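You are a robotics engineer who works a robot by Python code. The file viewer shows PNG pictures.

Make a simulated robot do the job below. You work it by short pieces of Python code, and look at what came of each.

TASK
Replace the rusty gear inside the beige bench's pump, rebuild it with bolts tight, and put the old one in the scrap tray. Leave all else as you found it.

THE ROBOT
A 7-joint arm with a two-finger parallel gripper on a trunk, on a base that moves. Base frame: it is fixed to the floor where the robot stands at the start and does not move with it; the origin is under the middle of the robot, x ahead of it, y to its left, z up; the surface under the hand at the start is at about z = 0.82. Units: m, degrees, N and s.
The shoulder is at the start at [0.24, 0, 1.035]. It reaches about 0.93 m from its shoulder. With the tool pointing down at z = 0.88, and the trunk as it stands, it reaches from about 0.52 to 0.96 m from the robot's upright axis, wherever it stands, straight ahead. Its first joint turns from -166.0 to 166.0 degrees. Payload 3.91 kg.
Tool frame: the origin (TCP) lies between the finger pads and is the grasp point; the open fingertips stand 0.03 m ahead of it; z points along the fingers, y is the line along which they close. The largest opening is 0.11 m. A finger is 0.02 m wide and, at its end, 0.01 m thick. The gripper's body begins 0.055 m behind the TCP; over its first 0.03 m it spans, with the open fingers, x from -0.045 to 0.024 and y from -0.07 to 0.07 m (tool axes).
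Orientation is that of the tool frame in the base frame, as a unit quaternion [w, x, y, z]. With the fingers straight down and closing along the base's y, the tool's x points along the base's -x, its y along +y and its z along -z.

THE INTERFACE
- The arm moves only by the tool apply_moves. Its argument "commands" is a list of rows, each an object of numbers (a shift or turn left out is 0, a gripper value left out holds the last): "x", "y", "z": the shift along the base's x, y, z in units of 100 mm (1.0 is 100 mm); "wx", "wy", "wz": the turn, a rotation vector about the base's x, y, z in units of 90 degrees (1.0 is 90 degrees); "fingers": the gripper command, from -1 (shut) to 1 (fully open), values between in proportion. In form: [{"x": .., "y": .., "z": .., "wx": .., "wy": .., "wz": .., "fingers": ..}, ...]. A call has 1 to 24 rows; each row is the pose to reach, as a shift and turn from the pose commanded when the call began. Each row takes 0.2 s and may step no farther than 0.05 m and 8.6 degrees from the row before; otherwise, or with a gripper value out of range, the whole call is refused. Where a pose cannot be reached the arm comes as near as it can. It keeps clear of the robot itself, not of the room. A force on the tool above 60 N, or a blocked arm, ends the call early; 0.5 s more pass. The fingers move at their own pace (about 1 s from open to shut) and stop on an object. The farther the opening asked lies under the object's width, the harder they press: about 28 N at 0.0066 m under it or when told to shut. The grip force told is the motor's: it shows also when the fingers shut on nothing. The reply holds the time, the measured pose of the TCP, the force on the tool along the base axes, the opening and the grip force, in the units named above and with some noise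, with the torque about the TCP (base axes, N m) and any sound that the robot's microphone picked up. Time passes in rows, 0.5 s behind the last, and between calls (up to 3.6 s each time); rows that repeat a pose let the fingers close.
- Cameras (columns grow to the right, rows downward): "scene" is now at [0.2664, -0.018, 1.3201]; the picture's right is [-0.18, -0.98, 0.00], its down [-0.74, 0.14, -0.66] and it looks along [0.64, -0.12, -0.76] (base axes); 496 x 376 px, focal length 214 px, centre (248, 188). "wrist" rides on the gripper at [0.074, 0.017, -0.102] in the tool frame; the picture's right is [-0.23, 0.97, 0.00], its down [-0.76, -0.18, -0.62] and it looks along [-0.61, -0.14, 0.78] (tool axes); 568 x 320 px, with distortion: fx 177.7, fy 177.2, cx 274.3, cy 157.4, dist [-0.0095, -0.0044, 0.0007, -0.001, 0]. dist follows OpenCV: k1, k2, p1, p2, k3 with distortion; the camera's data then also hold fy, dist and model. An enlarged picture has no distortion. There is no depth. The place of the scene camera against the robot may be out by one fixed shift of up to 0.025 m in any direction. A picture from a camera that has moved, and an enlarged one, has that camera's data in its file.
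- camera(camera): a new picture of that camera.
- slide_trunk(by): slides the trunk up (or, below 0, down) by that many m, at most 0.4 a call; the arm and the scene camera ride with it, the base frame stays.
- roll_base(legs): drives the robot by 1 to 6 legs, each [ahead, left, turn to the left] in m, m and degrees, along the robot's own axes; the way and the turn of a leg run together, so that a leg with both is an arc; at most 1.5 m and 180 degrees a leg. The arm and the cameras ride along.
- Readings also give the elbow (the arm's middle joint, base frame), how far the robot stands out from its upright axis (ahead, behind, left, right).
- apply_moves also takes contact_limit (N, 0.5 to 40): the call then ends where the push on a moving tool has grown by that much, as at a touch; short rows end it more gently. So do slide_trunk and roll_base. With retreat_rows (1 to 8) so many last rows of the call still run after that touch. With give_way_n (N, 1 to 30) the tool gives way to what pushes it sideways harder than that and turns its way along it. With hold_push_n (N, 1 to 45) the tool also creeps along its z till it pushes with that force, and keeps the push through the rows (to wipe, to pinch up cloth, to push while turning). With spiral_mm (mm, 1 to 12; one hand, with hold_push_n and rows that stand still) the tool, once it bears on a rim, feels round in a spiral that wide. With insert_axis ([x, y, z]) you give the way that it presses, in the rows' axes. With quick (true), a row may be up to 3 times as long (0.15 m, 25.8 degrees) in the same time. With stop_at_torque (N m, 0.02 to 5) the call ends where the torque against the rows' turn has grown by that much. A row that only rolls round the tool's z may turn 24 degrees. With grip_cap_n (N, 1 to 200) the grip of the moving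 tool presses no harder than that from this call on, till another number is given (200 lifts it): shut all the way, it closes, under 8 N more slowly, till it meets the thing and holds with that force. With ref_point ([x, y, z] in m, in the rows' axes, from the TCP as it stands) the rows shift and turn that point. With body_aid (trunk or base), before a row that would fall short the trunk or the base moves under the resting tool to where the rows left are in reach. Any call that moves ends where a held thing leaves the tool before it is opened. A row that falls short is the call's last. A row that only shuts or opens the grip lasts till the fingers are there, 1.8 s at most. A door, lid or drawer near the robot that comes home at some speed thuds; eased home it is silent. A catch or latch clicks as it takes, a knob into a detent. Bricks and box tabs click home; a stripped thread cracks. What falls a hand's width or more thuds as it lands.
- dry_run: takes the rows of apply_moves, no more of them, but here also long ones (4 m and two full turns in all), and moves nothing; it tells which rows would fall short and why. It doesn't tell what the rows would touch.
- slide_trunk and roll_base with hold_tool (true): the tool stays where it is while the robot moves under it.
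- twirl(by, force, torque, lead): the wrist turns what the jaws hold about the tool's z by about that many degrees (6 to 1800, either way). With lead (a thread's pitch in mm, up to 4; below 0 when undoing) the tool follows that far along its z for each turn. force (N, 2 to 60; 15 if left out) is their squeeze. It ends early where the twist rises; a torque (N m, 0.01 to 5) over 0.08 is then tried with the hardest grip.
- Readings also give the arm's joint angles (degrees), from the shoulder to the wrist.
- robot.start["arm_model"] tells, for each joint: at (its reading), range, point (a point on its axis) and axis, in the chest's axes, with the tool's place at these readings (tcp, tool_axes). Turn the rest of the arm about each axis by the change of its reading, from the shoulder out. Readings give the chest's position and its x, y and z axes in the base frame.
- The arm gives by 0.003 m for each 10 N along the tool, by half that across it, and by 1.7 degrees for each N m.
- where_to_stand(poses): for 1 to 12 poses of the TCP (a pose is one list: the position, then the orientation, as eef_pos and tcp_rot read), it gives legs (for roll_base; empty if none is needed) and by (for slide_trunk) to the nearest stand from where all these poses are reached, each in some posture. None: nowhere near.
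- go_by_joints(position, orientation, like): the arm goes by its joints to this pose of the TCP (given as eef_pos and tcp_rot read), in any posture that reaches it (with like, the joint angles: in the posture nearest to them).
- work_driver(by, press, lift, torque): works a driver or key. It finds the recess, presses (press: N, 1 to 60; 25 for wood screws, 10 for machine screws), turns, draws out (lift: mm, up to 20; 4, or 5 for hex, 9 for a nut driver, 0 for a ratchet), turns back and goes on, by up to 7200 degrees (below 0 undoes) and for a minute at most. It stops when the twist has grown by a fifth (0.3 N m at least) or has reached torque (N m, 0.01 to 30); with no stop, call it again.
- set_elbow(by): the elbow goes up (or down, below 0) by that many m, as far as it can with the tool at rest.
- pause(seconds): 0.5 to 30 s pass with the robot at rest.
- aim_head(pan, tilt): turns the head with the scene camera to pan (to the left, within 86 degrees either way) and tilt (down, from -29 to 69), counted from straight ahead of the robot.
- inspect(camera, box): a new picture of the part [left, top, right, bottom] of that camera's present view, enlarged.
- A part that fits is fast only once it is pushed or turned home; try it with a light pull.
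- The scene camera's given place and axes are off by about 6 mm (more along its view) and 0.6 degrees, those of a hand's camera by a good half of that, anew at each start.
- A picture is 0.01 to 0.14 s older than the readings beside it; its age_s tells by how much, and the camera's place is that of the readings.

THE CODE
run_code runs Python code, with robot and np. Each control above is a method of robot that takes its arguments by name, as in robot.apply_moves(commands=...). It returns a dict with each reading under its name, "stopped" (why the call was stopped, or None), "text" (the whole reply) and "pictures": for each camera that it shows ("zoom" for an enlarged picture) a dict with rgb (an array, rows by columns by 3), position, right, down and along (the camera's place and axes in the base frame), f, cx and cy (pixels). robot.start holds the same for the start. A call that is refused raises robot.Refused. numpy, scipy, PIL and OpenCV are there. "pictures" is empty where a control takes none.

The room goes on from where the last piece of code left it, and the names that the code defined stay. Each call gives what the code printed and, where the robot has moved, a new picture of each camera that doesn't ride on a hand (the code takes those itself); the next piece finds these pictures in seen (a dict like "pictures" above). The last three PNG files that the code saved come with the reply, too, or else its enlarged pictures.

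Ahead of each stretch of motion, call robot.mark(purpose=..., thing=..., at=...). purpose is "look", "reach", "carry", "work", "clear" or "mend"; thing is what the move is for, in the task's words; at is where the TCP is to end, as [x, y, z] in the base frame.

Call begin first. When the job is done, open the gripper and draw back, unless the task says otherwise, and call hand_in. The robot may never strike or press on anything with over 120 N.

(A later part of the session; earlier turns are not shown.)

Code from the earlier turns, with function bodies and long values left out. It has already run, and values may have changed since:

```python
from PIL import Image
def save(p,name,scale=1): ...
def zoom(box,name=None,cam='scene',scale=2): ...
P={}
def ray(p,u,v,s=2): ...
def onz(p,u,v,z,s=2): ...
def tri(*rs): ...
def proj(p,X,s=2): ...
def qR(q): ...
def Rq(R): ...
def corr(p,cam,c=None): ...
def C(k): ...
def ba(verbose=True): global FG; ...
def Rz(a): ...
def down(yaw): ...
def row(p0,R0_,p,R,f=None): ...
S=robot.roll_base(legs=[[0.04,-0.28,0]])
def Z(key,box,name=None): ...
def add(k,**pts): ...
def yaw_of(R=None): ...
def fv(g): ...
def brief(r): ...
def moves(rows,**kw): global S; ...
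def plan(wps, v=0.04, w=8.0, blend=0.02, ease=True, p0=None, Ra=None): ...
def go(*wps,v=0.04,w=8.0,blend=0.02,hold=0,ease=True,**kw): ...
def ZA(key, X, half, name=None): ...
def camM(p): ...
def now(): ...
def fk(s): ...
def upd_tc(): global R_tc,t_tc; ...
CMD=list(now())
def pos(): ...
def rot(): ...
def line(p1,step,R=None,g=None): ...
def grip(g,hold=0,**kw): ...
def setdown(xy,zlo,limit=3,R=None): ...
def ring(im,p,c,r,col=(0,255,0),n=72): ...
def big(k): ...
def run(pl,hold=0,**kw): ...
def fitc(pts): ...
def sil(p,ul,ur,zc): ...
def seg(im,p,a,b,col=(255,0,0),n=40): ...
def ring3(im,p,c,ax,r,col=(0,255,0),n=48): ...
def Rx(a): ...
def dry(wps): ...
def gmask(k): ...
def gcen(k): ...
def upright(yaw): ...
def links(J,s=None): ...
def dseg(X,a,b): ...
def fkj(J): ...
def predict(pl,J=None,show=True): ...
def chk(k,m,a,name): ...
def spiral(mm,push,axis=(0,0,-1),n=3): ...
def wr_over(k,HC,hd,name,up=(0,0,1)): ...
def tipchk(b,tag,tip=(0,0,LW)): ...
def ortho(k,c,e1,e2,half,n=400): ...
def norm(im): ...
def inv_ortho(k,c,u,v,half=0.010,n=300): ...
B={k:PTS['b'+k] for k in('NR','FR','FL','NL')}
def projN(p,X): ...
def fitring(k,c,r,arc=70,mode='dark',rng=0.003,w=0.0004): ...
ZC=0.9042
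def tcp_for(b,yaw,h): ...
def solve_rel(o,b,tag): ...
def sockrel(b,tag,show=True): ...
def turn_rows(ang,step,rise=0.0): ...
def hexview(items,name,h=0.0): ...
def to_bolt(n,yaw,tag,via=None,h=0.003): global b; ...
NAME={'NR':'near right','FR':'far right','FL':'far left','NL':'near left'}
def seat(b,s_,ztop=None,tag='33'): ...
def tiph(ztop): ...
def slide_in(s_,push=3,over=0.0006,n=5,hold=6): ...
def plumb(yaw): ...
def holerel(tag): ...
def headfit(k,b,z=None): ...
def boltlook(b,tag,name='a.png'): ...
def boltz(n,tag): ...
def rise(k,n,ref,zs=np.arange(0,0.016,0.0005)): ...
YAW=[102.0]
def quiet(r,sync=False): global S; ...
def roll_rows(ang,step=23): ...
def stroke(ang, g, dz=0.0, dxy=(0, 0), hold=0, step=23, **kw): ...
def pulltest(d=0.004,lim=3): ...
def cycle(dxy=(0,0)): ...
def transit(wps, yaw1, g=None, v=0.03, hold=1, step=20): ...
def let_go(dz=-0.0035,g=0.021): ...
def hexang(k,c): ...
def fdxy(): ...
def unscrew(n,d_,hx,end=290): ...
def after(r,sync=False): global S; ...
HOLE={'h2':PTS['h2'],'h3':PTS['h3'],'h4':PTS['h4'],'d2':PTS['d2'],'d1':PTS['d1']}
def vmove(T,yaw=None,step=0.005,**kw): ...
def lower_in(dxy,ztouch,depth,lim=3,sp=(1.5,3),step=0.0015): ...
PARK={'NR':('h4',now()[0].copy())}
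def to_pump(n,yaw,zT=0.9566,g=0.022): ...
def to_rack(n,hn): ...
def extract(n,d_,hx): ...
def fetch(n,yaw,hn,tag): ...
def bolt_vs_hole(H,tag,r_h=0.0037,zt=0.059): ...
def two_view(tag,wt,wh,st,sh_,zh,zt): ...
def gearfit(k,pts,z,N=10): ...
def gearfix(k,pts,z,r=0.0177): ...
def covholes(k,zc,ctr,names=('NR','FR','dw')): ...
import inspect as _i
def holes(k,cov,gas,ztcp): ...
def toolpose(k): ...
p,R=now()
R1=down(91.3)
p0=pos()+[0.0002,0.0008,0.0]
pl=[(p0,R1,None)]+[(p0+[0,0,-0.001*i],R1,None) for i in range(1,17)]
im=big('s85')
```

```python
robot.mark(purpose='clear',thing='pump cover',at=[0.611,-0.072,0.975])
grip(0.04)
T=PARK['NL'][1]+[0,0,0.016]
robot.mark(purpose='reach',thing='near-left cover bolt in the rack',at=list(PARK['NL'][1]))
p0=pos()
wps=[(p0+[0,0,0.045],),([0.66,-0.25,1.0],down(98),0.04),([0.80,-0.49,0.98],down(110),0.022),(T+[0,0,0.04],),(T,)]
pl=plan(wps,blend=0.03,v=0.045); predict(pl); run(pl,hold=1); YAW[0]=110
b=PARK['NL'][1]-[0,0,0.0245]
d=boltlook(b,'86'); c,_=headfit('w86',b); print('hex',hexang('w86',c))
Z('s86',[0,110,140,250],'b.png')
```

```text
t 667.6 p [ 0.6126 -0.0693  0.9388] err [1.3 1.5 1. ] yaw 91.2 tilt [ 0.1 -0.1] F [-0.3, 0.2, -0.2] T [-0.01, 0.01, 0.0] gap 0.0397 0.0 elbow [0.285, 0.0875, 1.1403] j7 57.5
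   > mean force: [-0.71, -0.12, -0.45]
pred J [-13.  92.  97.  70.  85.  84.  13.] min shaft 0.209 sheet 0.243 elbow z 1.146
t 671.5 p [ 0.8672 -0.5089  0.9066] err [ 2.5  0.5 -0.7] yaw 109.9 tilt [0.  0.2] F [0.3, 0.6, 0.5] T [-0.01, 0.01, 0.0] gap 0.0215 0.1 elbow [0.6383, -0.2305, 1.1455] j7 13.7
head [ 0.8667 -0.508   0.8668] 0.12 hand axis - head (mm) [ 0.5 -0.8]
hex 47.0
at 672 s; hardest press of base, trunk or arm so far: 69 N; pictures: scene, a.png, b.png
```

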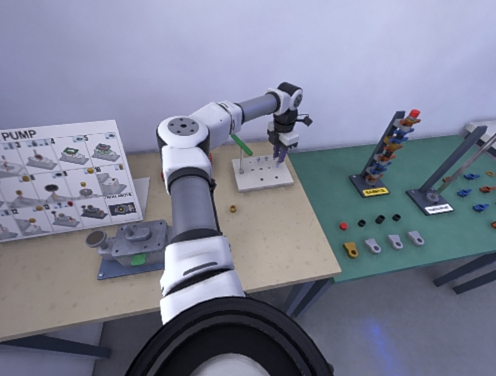

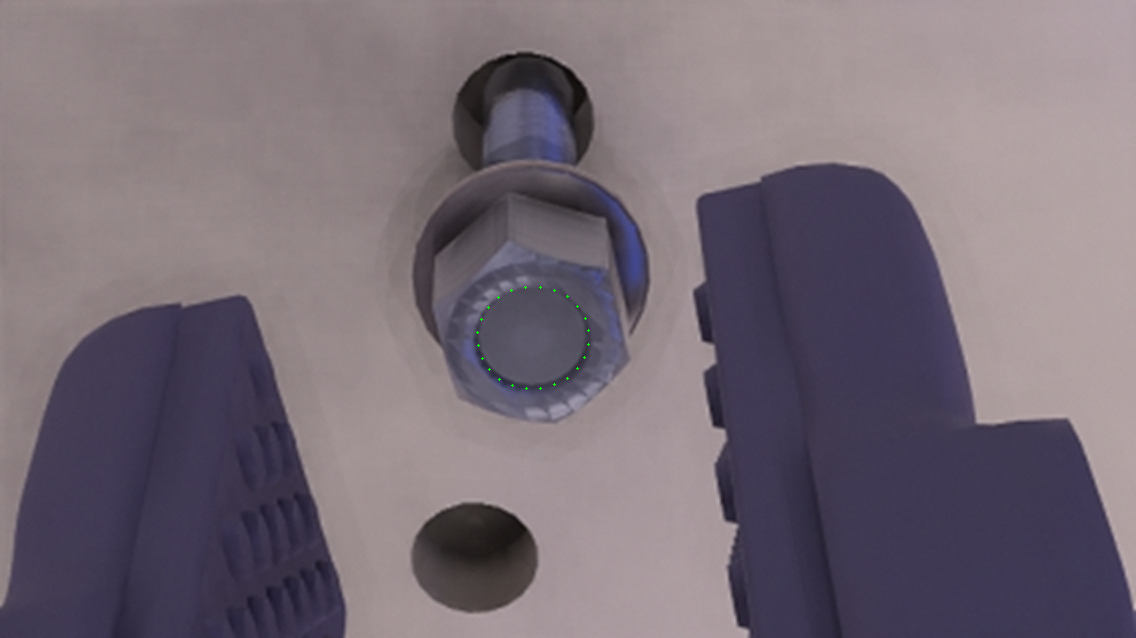

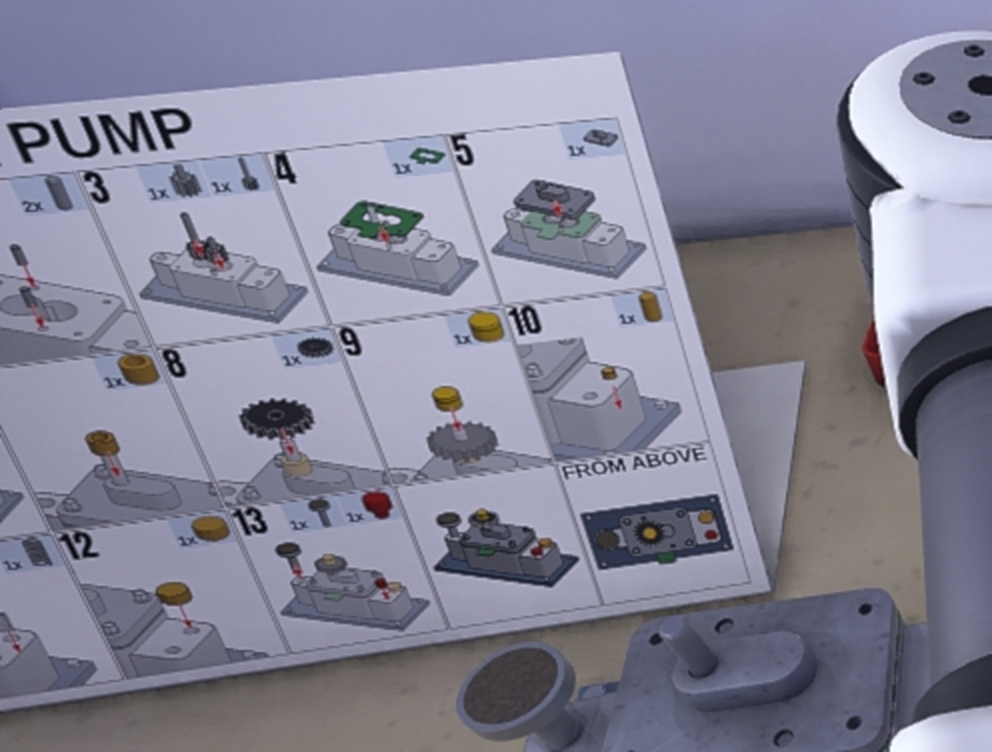

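```python
def pick_bolt(n,d,yaw,tag):
    T=pos()+[-d[0],-d[1],0]; T[2]=PARK[n][1][2]+0.0003
    vmove(T,yaw,step=0.008); grip(0.0)
    return inhand(tag)
def inhand(tag,name='a.png'):
    k='w'+tag; p,R=now(); ZA(k,p+R.apply([0,0,0.034]),36)
    hd,s2=fitring(k,p+R.apply([0,0,0.0245]),0.0031,180,rng=0.003,w=0.0003)
    ws,s3=fitring(k,hd+R.apply([0,0,0.0072]),0.0068,60,mode='edge',rng=0.0015,w=0.0003)
    h=R.inv().apply(hd-p); print('head in tool',(h*1e3).round(1),'%.2f'%s2,'washer',(R.inv().apply(ws-p)*1e3).round(1),'%.2f'%s3)
    im=big(k); ring(im,C(k),hd,0.0031,n=24); ring(im,C(k),ws,0.0068,(255,0,0),n=24); ring(im,C(k),hd+R.apply([0,0,0.0345]),0.0026,(0,255,255),24); Image.fromarray(im).save(name); return h
hh=pick_bolt('NL',d,108,'87')
```

```text
t 672.3 p [ 0.8668 -0.5087  0.8922] err [ 2.6 -0.1  0.6] yaw 108.1 tilt [ 0.  -0.2] F [0.6, -0.1, -0.3] T [-0.03, 0.01, -0.02] gap 0.0215 0.1 elbow [0.64, -0.2282, 1.1394] j7 15.5
t 673.1 p [ 0.8667 -0.509   0.8919] err [ 2.5 -0.4  0.3] yaw 108.1 tilt [ 0.  -0.2] F [-0.5, 0.4, 0.3] T [0.0, -0.01, 0.02] gap 0.0088 28.3 elbow [0.64, -0.2282, 1.1394] j7 15.5
   > mean force: [0.18, -0.09, 0.2]
head in tool [ 0.3 -0.6 24.5] 0.08 washer [ 0.3 -0.6 31.7] 0.17
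at 673 s; hardest press of base, trunk or arm so far: 69 N; pictures: scene, a.png
```

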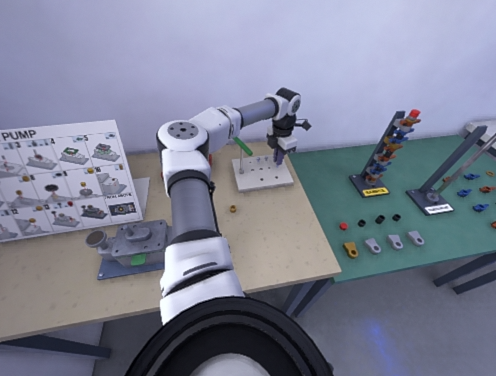

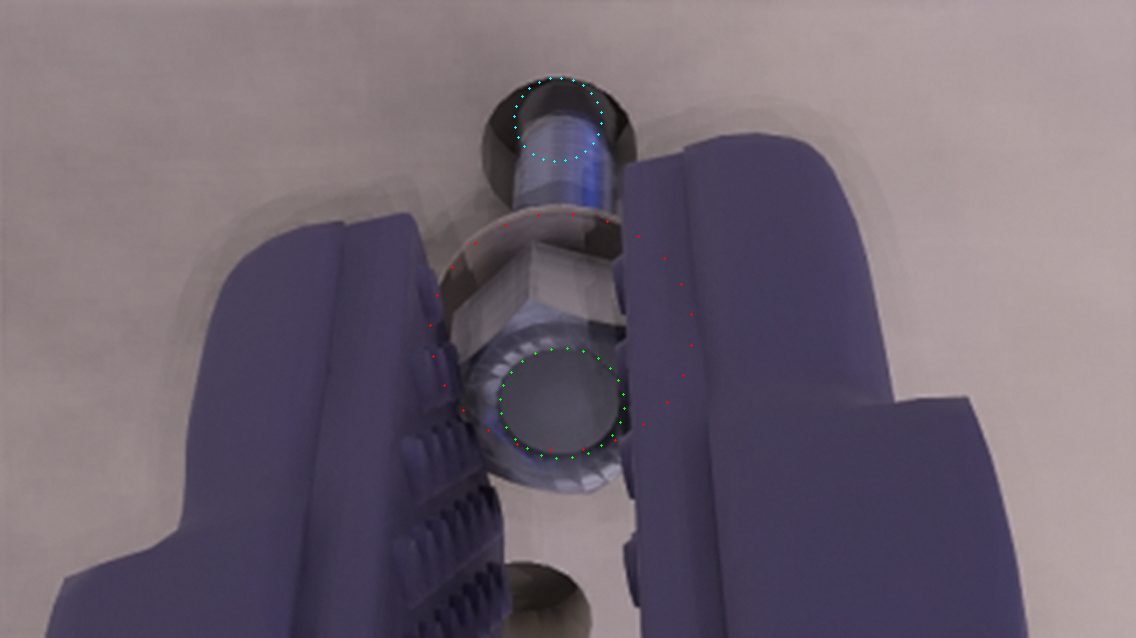

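```python
def carry_bolt(n,yaw,tag,hh):
    b=B[n]; off=down(yaw).apply([hh[0],hh[1],0]); T=np.array([b[0]-off[0],b[1]-off[1],0.9685])
    robot.mark(purpose='carry',thing='%s cover bolt: into its hole'%NAME[n],at=[T[0],T[1],0.9416])
    up=pos()+[0,0,0.024]
    run(plan([(up,)],v=0.012,ease=False))
    wps=[up+[0,0,0.04],[0.80,-0.49,0.985],[0.66,-0.25,1.01]]+([[b[0],-0.10,1.03],T+[0,0,0.055]] if n[1]=='L' else [T+[0,0,0.04]])+[T]
    transit(wps,yaw,g=None,v=0.045)
    return bolt_vs_hole(np.array([b[0],b[1],ZC]),tag,0.0036)
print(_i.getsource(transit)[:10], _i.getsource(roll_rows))
rel=carry_bolt('NL',290,'88',hh)
ZA('s88',np.array([0.5805,-0.021,0.915]),21,'b.png')
```

```text
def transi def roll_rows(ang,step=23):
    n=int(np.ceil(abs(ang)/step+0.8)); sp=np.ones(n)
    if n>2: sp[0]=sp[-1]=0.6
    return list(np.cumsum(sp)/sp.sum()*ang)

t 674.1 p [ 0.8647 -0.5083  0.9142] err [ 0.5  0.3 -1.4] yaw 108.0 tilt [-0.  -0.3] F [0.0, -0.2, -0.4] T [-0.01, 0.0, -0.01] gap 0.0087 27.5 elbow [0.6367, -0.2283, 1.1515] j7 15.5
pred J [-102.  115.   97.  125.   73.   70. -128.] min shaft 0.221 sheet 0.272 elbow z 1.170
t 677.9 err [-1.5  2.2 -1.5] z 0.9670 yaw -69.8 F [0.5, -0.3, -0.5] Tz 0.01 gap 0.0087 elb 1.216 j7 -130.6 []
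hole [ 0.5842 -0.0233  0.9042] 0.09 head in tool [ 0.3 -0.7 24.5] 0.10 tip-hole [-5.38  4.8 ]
at 678 s; hardest press of base, trunk or arm so far: 69 N; pictures: scene, a.png, b.png
```

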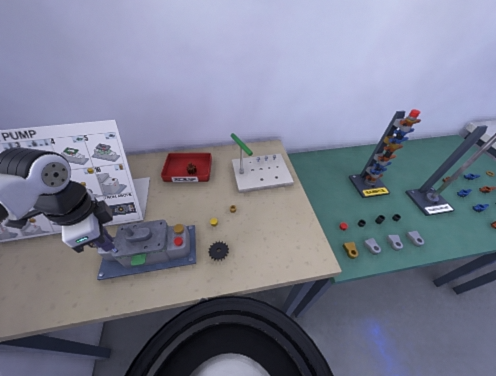

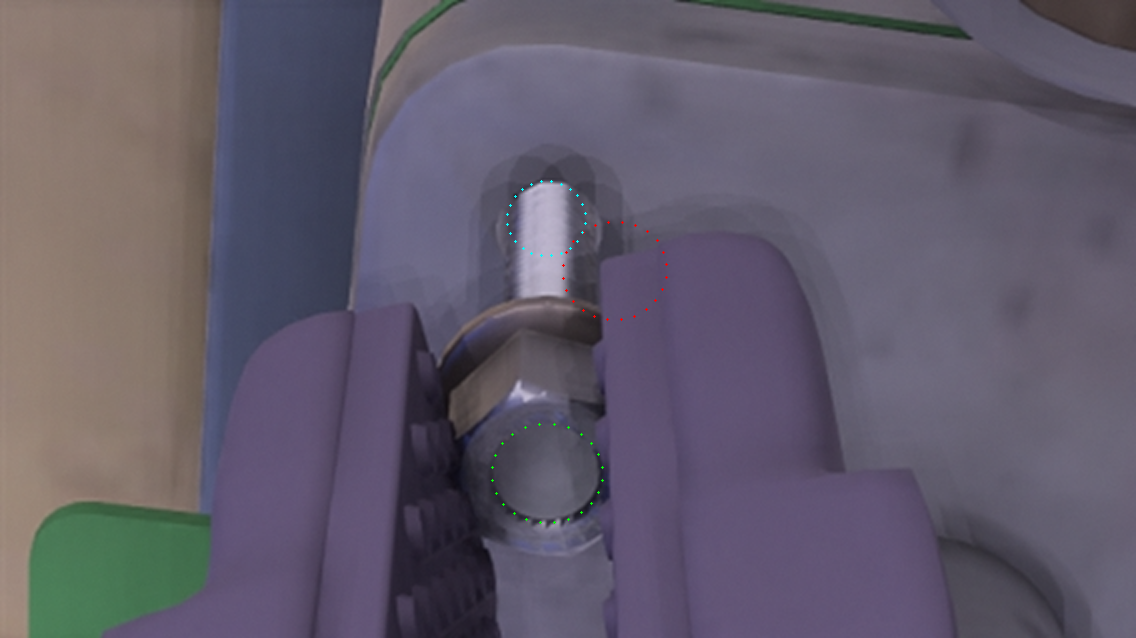

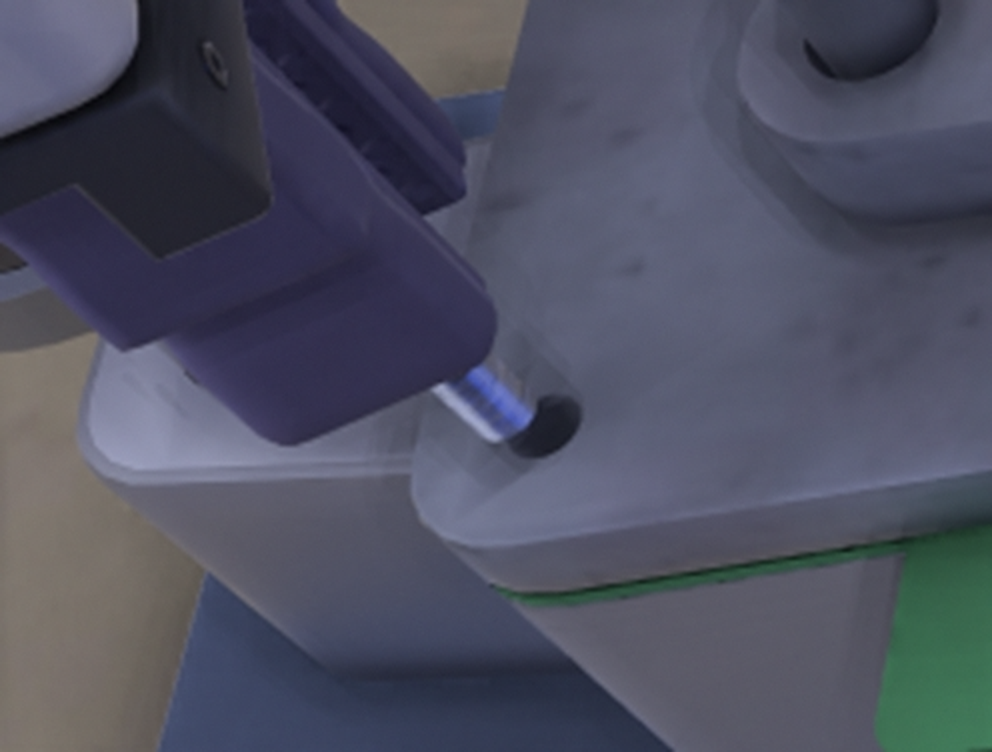

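```python
p,R=now(); tp=p+R.apply([0.0003,-0.0005,0.059]); H=np.array([0.5805,-0.021,ZC])
ZA('w88b',tp,18)
def enh(k,lo=1,hi=99):
    a=big(k).astype(float); l,h=np.percentile(a,[lo,hi]); return (np.clip((a-l)/(h-l),0,1)**0.7*255).astype('uint8')
im=enh('w88b'); ring(im,C('w88b'),tp,0.0026,(0,255,255),24); ring(im,C('w88b'),H,0.0036,(255,0,0),24); Image.fromarray(im).save('a.png')
hc,s=fitring('s88',H,0.0036,180,mode='hole',rng=0.003,w=0.00025); print(hc,s,tp)
im=enh('s88'); ring(im,C('s88'),tp,0.0026,(0,255,255),24); ring(im,C('s88'),hc,0.0036,(255,0,0),24); Image.fromarray(im).save('b.png')
```

```text
[ 0.5808 -0.0209  0.9042] 0.19359586607090867 [ 0.5788 -0.0185  0.908 ]
at 678 s; hardest press of base, trunk or arm so far: 69 N; pictures: a.png, b.png
```

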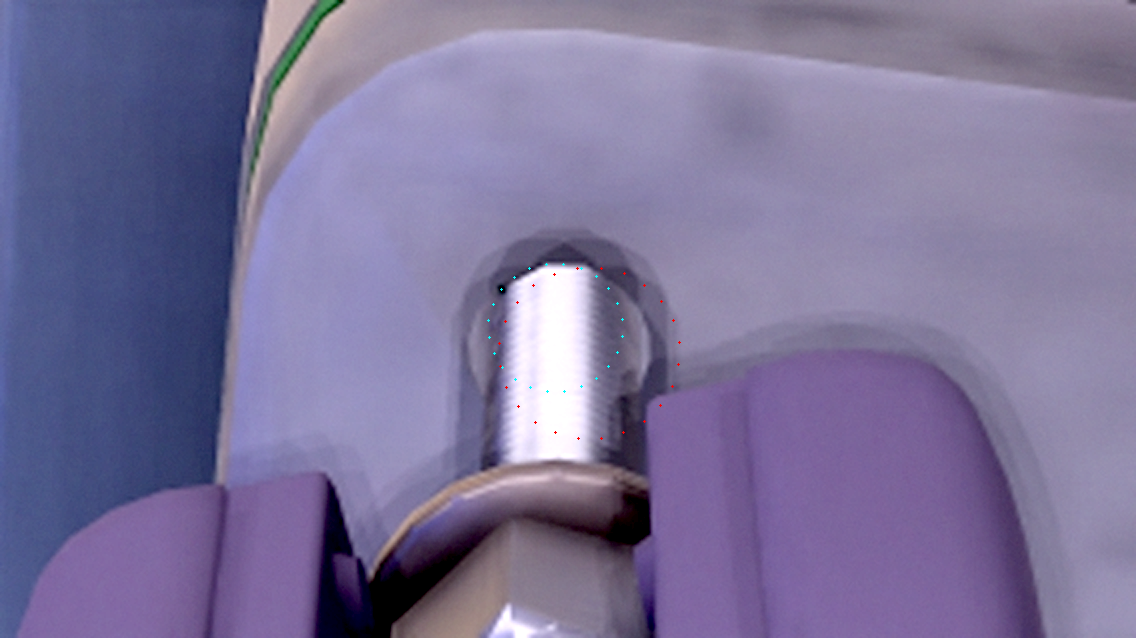

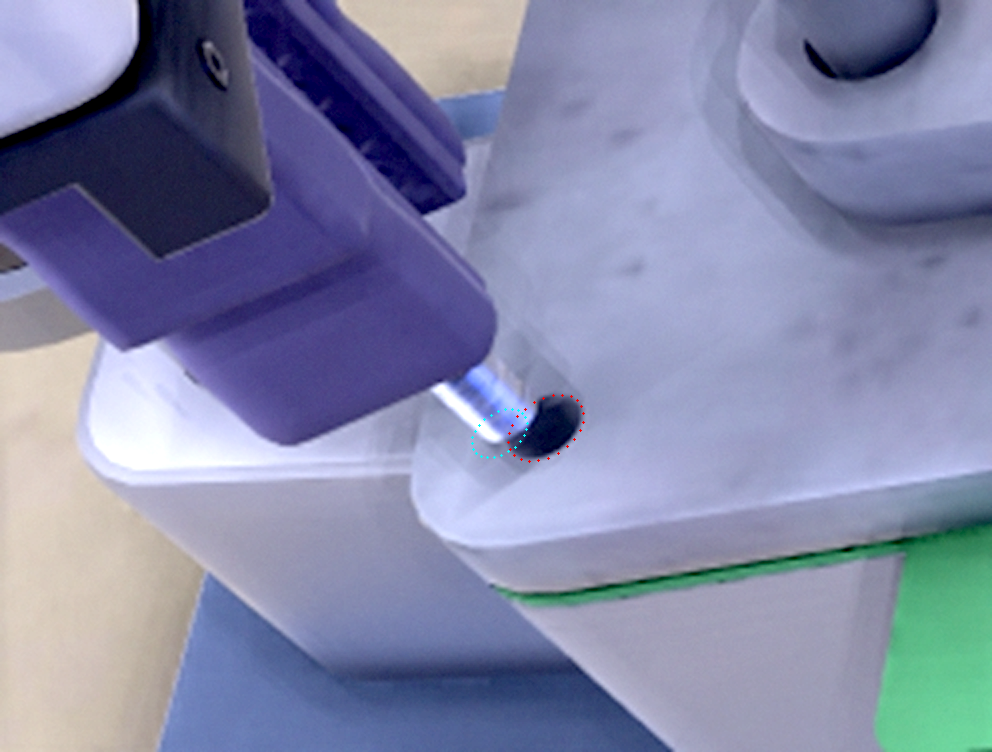

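```python
P['s88b']=P['s88']
s=two_view('88b',(556,327),(560,343),(508,418),(547,427),ZC,0.908)
```

```text
rel,dz [-0.39  2.16 -0.13] resid [0.08]
at 678 s; hardest press of base, trunk or arm so far: 69 N; pictures: none, as the robot has not moved
```

```python
h=lower_in((0.0004,-0.0020),0.963,0.0214,lim=3,sp=None)
ZA('s89',np.array([0.5805,-0.021,0.915]),21,'b.png'); hh2=inhand('89')
```

```text
t 679.5 p [ 0.5822 -0.0228  0.9631] err [0.5 0.3 0. ] yaw -70.0 tilt [-0.2  0.3] F [0.1, 0.7, 1.1] T [0.0, -0.01, -0.03] gap 0.0087 28.1 elbow [0.236, 0.0742, 1.215] j7 -131.2
   > stopped in row 6: the force on the tool changed by as much as was asked; the commanded pose now lies on the ro
sunk -0.1
head in tool [ 0.4 -0.7 24.5] 0.11 washer [-0.2 -0.2 31.7] 0.17
at 680 s; hardest press of base, trunk or arm so far: 69 N; pictures: scene, b.png, a.png
```

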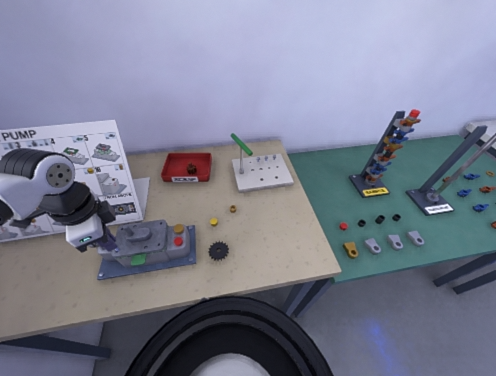

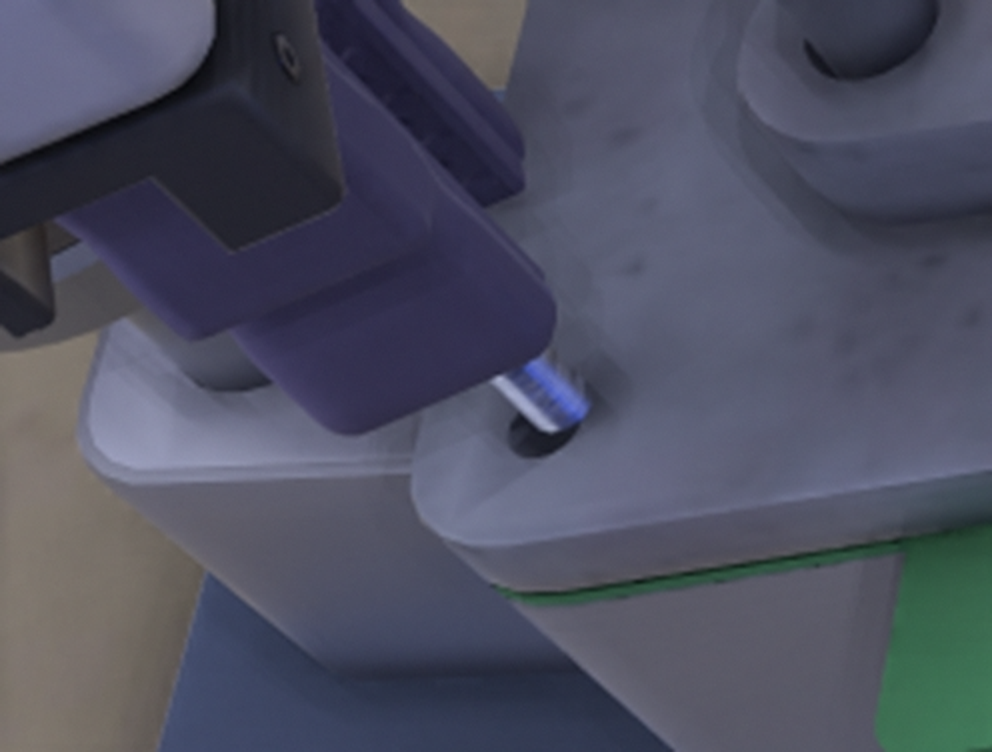

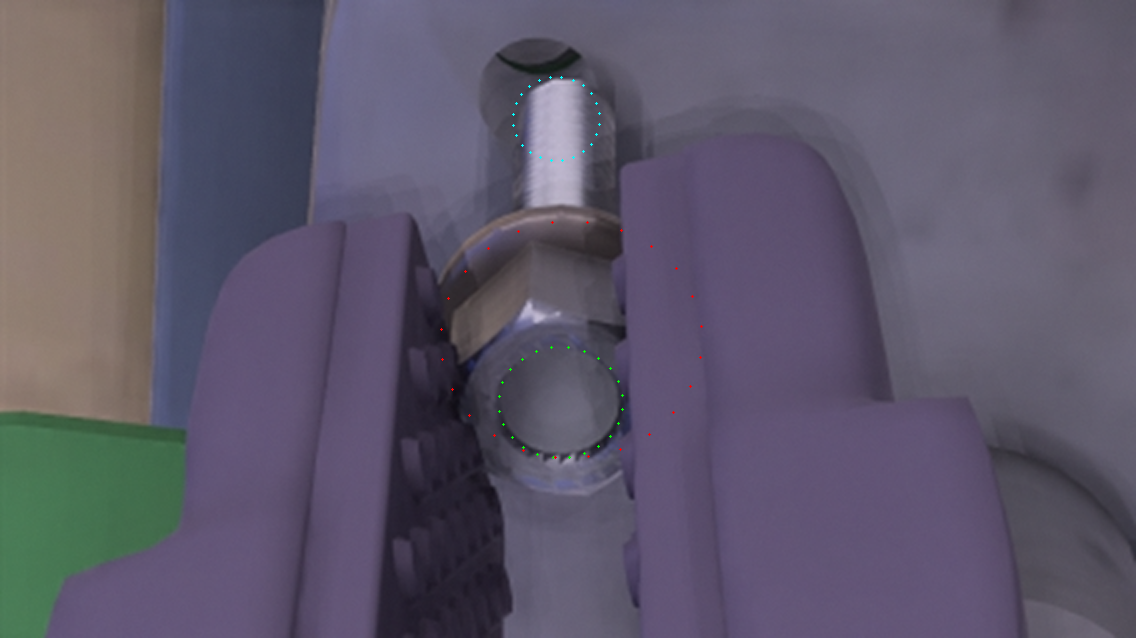

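```python
hc,s1=fitring('w89',np.array([0.5805,-0.021,ZC]),0.0036,60,mode='hole',rng=0.003,w=0.0002); p,R=now(); tp=p+R.apply([0.0004,-0.0005,0.059]); print(hc,s1,tp,(tp-hc)*1e3)
s=two_view('89',(556,119),(535,91),(563,407),(547,427),ZC,ZC)
print(p,CMD[0])
```

```text
[ 0.5799 -0.021   0.9042] 0.22102872951467753 [ 0.5813 -0.0223  0.9041] [ 1.3942 -1.2767 -0.0879]
rel,dz [ 1.54 -1.4   0.59] resid [0.21]
[ 0.5822 -0.0228  0.9631] [ 0.5816 -0.0231  0.9631]
at 680 s; hardest press of base, trunk or arm so far: 69 N; pictures: none, as the robot has not moved
```

```python
def insert(dxy,up=0.0007,lim=3,zend=0.937):
    p0=pos()+[dxy[0],dxy[1],up]; n=int(np.ceil((p0[2]-zend)/0.0015))
    run([(p0,rot(),None)]+[(p0+[0,0,-0.0015*i],rot(),None) for i in range(1,min(n,23)+1)],contact_limit=lim)
    z=now()[0][2]
    if z>0.958: spiral(2,3); z=now()[0][2]
    print('z %.4f'%z); return z
z=insert((-0.0012,0.0015))
ZA('s90',np.array([0.5805,-0.021,0.915]),21,'b.png'); hh2=inhand('90')
```

```text
t 680.8 p [ 0.5823 -0.021   0.9632] err [ 1.3  1.2 -0.3] yaw -70.1 tilt [-0.3  0.2] F [0.3, 0.3, 0.1] T [0.02, 0.0, -0.03] gap 0.0087 28.2 elbow [0.2365, 0.0734, 1.2156] j7 -130.9
   > stopped in row 4: the force on the tool changed by as much as was asked; the commanded pose now lies on the ro
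t 694.1 p [ 0.581  -0.0215  0.9414] err [0. 0. 0.] yaw -69.6 tilt [-0.   0.3] F [-0.8, 2.1, 0.0] T [0.04, -0.01, -0.03] gap 0.0087 27.7 elbow [0.2381, 0.0719, 1.209] j7 -132.1
   > mean force: [-0.76, 0.11, 1.37]
   > the tool went since the first touch: [0.0, -0.0004, 0.0]
   > stopped in row 3: it sank and bears again, or is held from two sides; the commanded pose is now the measured o
z 0.9414
head in tool [ 0.7 -0.6 24.5] 0.12 washer [ 0.9 -1.1 31.7] 0.19
at 694 s; hardest press of base, trunk or arm so far: 69 N; pictures: scene, b.png, a.png
```

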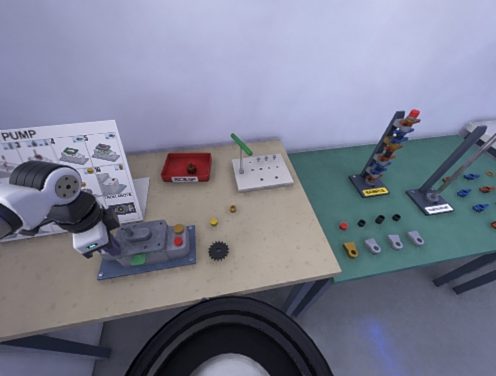

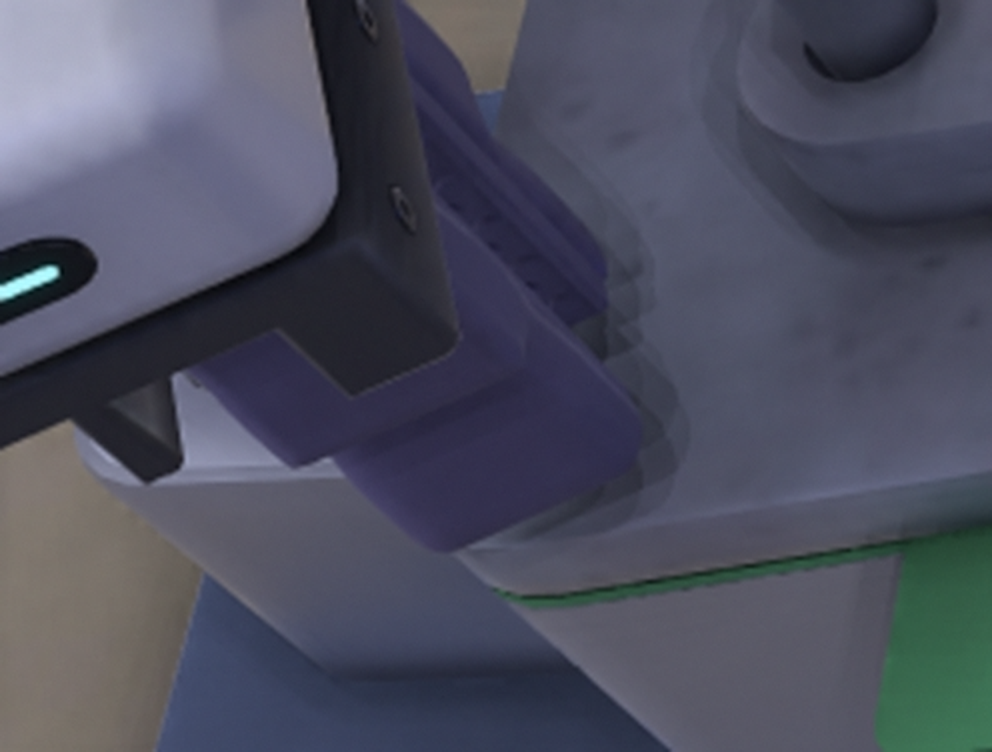

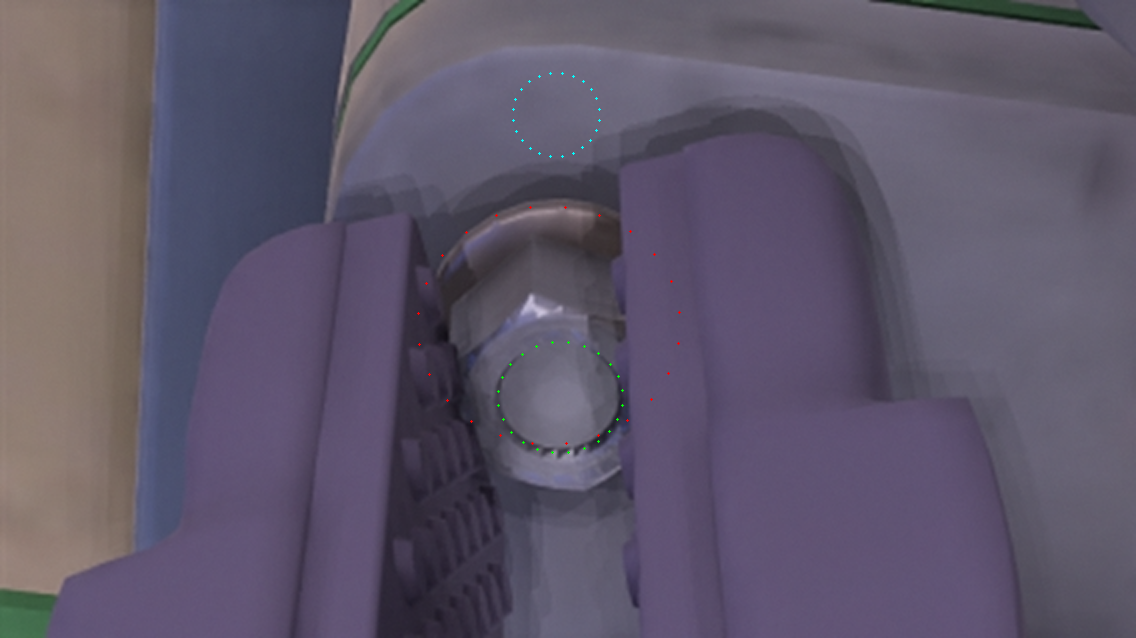

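```python
robot.mark(purpose='work',thing='near-left cover bolt: screw in by hand',at=[0.581,-0.0215,0.9376])
YAW[0]=290.4; 
r=stroke(-300,0.0,dz=-0.0009,stop_at_torque=0.15)
print(r['text'][-400:])
hh2=inhand('91')
```

```text
t 697.6 err [-1.9 -0.1  0.6] z 0.9411 yaw -9.5 F [1.3, 2.9, -1.1] Tz -0.02 gap 0.0087 elb 1.1391 j7 166.9 []
nts allow a turn about the tool's z of: [0.0, -340.0]
trunk travel left (down, up): [-0.638, 0.044]
robot x, y, heading: [0.0398, -0.273, 0.0]
stands out: [0.587, 0.34, 0.422, 0.34]
chest position: [0.18, -0.274, 1.1209]
chest axes: [[1.0, 0.0013, -0.0001], [-0.0013, 1.0, -0.0002], [0.0001, 0.0002, 1.0]]
head pan, tilt: [-10.6, 49.0]
hardest press of base, trunk or arm so far: 69 N
stops so far: 1
head in tool [ 0.6 -0.6 24.5] 0.13 washer [ 0.9 -1.1 31.7] 0.19
at 698 s; hardest press of base, trunk or arm so far: 69 N; pictures: scene, a.png
```

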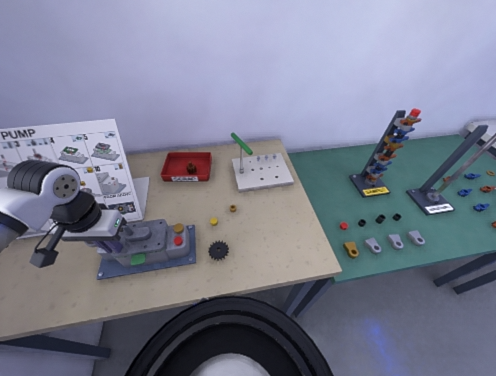

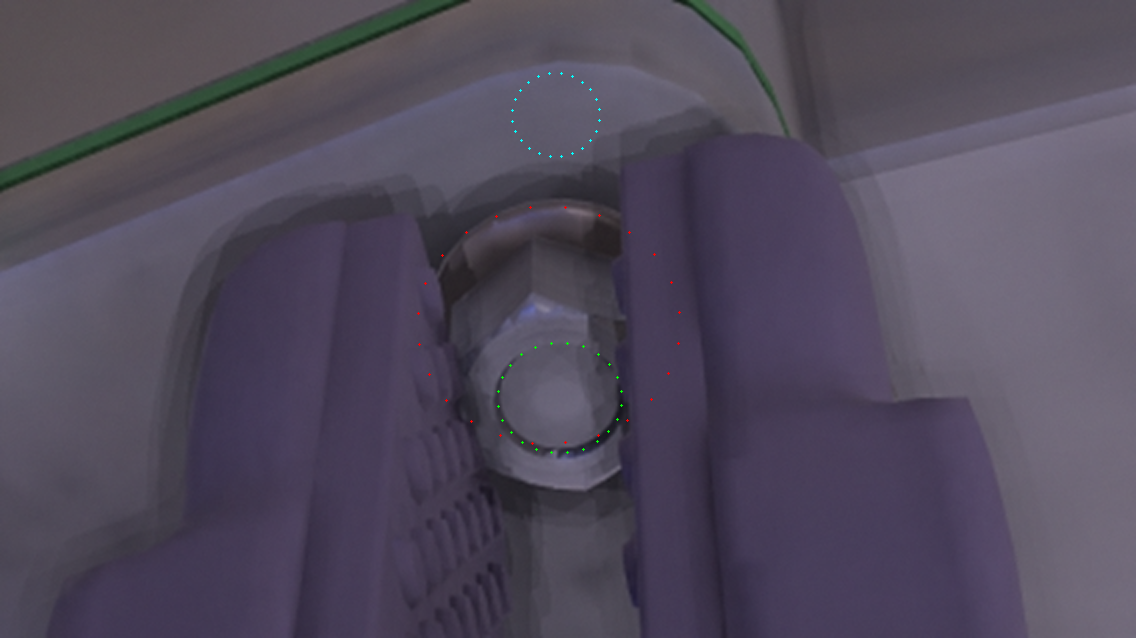

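```python
def run_down(nmax,tq=0.07):
    tot=0
    for i in range(nmax):
        dxy=fdxy()
        stroke(300,0.020,dxy=dxy)
        y0=YAW[0]; r=stroke(-300,0.0,dz=-0.0008 if pos()[2]>0.9376 else 0.0,stop_at_torque=tq); tot+=y0-YAW[0]
        if r['stopped']: print(r['stopped']); break
    print('turned',tot); return tot
tot=run_down(4,0.1)
hh2=inhand('92')
```

```text
t 701.8 err [-0.1 -0.4 -1.4] z 0.9391 yaw -69.4 F [0.8, -0.6, 0.5] Tz -0.03 gap 0.0198 elb 1.2087 j7 -132.5 []
t 705.9 err [ 0.2 -0.9 -0.8] z 0.9389 yaw -9.7 F [3.1, 0.6, -0.2] Tz 0.0 gap 0.009 elb 1.1489 j7 167.0 []
t 709.9 err [ 1.  -0.3 -0.3] z 0.9394 yaw -69.5 F [0.0, 0.4, 0.4] Tz 0.0 gap 0.0198 elb 1.2069 j7 -132.3 []
t 714.0 err [-0.1 -1.2  0.4] z 0.9393 yaw -9.6 F [0.9, 2.7, 0.1] Tz -0.02 gap 0.0086 elb 1.1508 j7 166.9 []
t 718.0 err [-0.6 -1.2 -0.1] z 0.9388 yaw -69.5 F [0.5, 0.3, -0.4] Tz 0.0 gap 0.0197 elb 1.2094 j7 -132.3 []
t 722.1 err [-0.1 -0.7  1.3] z 0.9394 yaw -9.5 F [-2.1, 3.4, 0.1] Tz 0.03 gap 0.0086 elb 1.1516 j7 166.6 []
t 725.9 err [ 0.6 -1.4 -0.1] z 0.9380 yaw -69.4 F [0.0, -0.8, -0.1] Tz 0.02 gap 0.0202 elb 1.2333 j7 -131.5 []
t 729.9 err [0. 0. 0.] z 0.9380 yaw 31.2 F [-0.1, 0.2, 0.6] Tz -0.09 gap 0.0089 elb 1.157 j7 126.3 ['stopped in row 16: the torque grew by the amount asked; the ']
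stopped in row 16: the torque grew by the amount asked; the commanded pose is now the measured one
turned 1159.1559262068636
head in tool [ 1.2 -0.6 24.5] 0.10 washer [ 1.2 -1.1 31.7] 0.18
at 730 s; hardest press of base, trunk or arm so far: 69 N; pictures: scene, a.png
```

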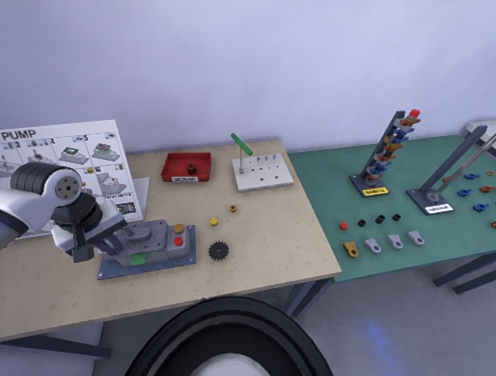

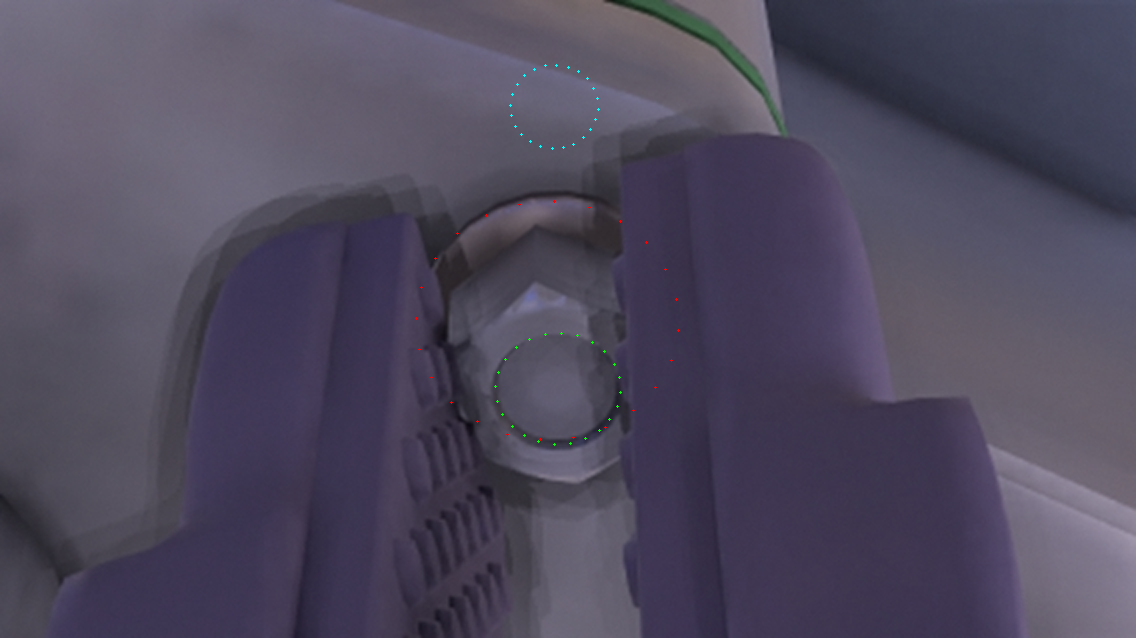

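```python
print(S['ft_torque'],S['force'])
SNUG={'NL':YAW[0]}
def fetch(n,tag,frm):
    robot.mark(purpose='clear',thing='%s cover bolt'%NAME[frm],at=list(pos()+[0,0,0.03]))
    grip(0.021)
    T=PARK[n][1]+[0,0,0.016]
    robot.mark(purpose='reach',thing='%s cover bolt in the rack'%NAME[n],at=list(PARK[n][1]))
    p0=pos(); run(plan([(p0+[0,0,0.014],)],v=0.014,ease=False))
    wps=([p0+[0,0,0.075],[p0[0],-0.10,1.02]] if frm[1]=='L' else [p0+[0,0,0.045]])+[[0.66,-0.25,1.0],[0.80,-0.49,0.98],T+[0,0,0.045],T]
    transit(wps,110,g=0.022,v=0.045)
    b=PARK[n][1]-[0,0,0.0245]
    d=boltlook(b,tag); c,_=headfit('w'+tag,b); hx=hexang('w'+tag,c); print('hex',hx); return d,hx,c
d,hx,c=fetch('FR','93','NL')
ZA('s93',B['NL'],12,'b.png')
```

```text
[-0.03, 0.05, -0.09] [-0.1, 0.2, 0.6]
t 730.6 p [ 0.5797 -0.0203  0.9381] err [-0.1  0.1  0.1] yaw 31.3 tilt [-0.1  0.1] F [-0.3, -0.6, 0.5] T [0.0, 0.02, -0.02] gap 0.0208 0.0 elbow [0.2355, 0.0843, 1.157] j7 126.3
   > mean force: [-0.11, -0.25, 0.07]
t 731.5 p [ 0.5801 -0.0205  0.9515] err [ 0.3 -0.1 -0.5] yaw 31.2 tilt [-0.1  0.1] F [-0.8, 0.2, -0.2] T [-0.03, -0.02, 0.01] gap 0.0208 0.2 elbow [0.2318, 0.0798, 1.1642] j7 126.4
pred J [-10.  96. 106.  58.  76.  79.  24.] min shaft 0.228 sheet 0.276 elbow z 1.164
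t 735.7 err [ 0.1 -2.  -1.2] z 0.8993 yaw 109.9 F [0.2, -0.2, 0.5] Tz -0.01 gap 0.0218 elb 1.1517 j7 24.0 []
head [ 0.9115 -0.4776  0.86  ] 0.13 hand axis - head (mm) [-0.  -2.5]
hex 47.0
at 736 s; hardest press of base, trunk or arm so far: 69 N; pictures: scene, a.png, b.png
```

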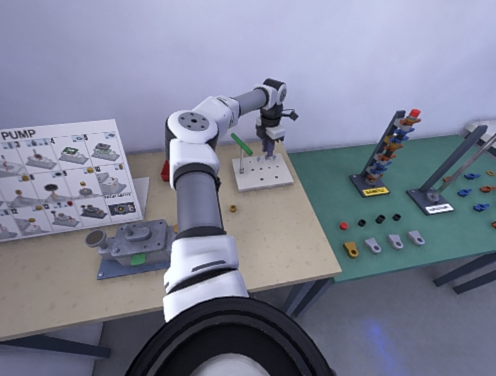

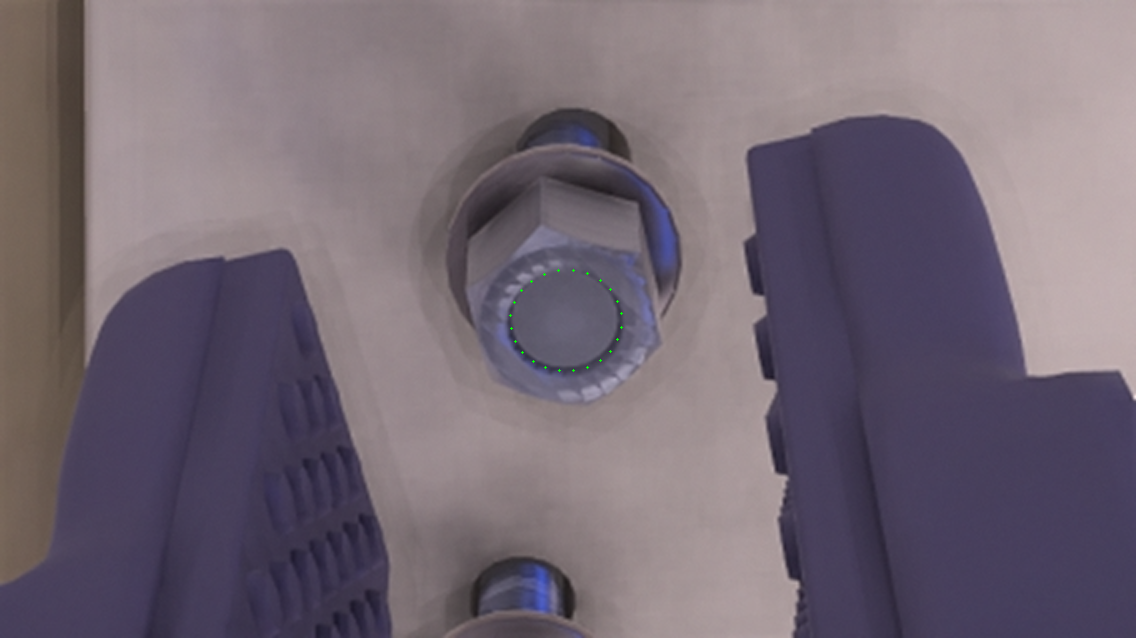

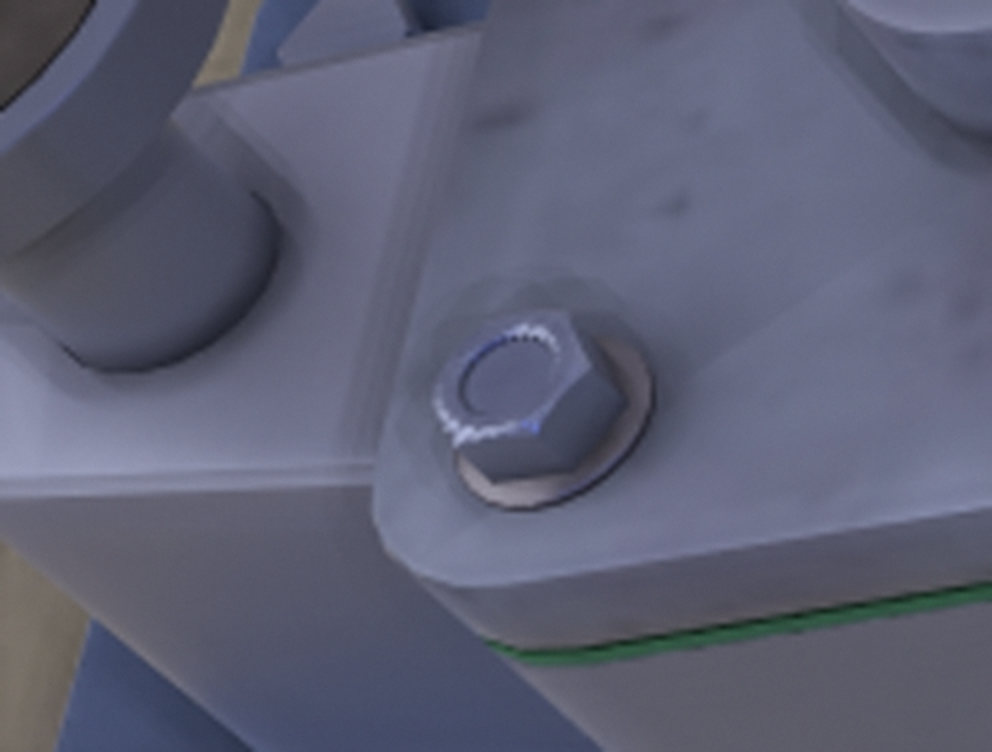

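```python
def pick_bolt(n,c,yaw,tag):
    T=np.array([c[0],c[1],PARK[n][1][2]+0.0003])-down(yaw).apply([0,-0.0005,0])
    vmove(T,yaw,step=0.008); grip(0.0)
    return inhand(tag)
hh=pick_bolt('FR',c,108,'94')
```

```text
t 736.6 p [ 0.9103 -0.4798  0.8847] err [-0.7 -2.  -0.1] yaw 108.1 tilt [-0.1 -0.2] F [1.3, 1.0, -0.6] T [0.01, -0.03, 0.02] gap 0.0218 0.1 elbow [0.6413, -0.2467, 1.1451] j7 25.8
t 737.4 p [ 0.9103 -0.4795  0.8846] err [-0.7 -1.8 -0.2] yaw 108.0 tilt [-0.1 -0.2] F [-0.7, 0.1, 1.4] T [0.0, 0.0, 0.02] gap 0.0088 27.2 elbow [0.6413, -0.2467, 1.1451] j7 25.8
   > mean force: [0.06, -0.07, 0.2]
head in tool [-1.8 -0.5 24.5] 0.05 washer [-1.1 -0.5 31.7] 0.16
at 737 s; hardest press of base, trunk or arm so far: 69 N; pictures: scene, a.png
```

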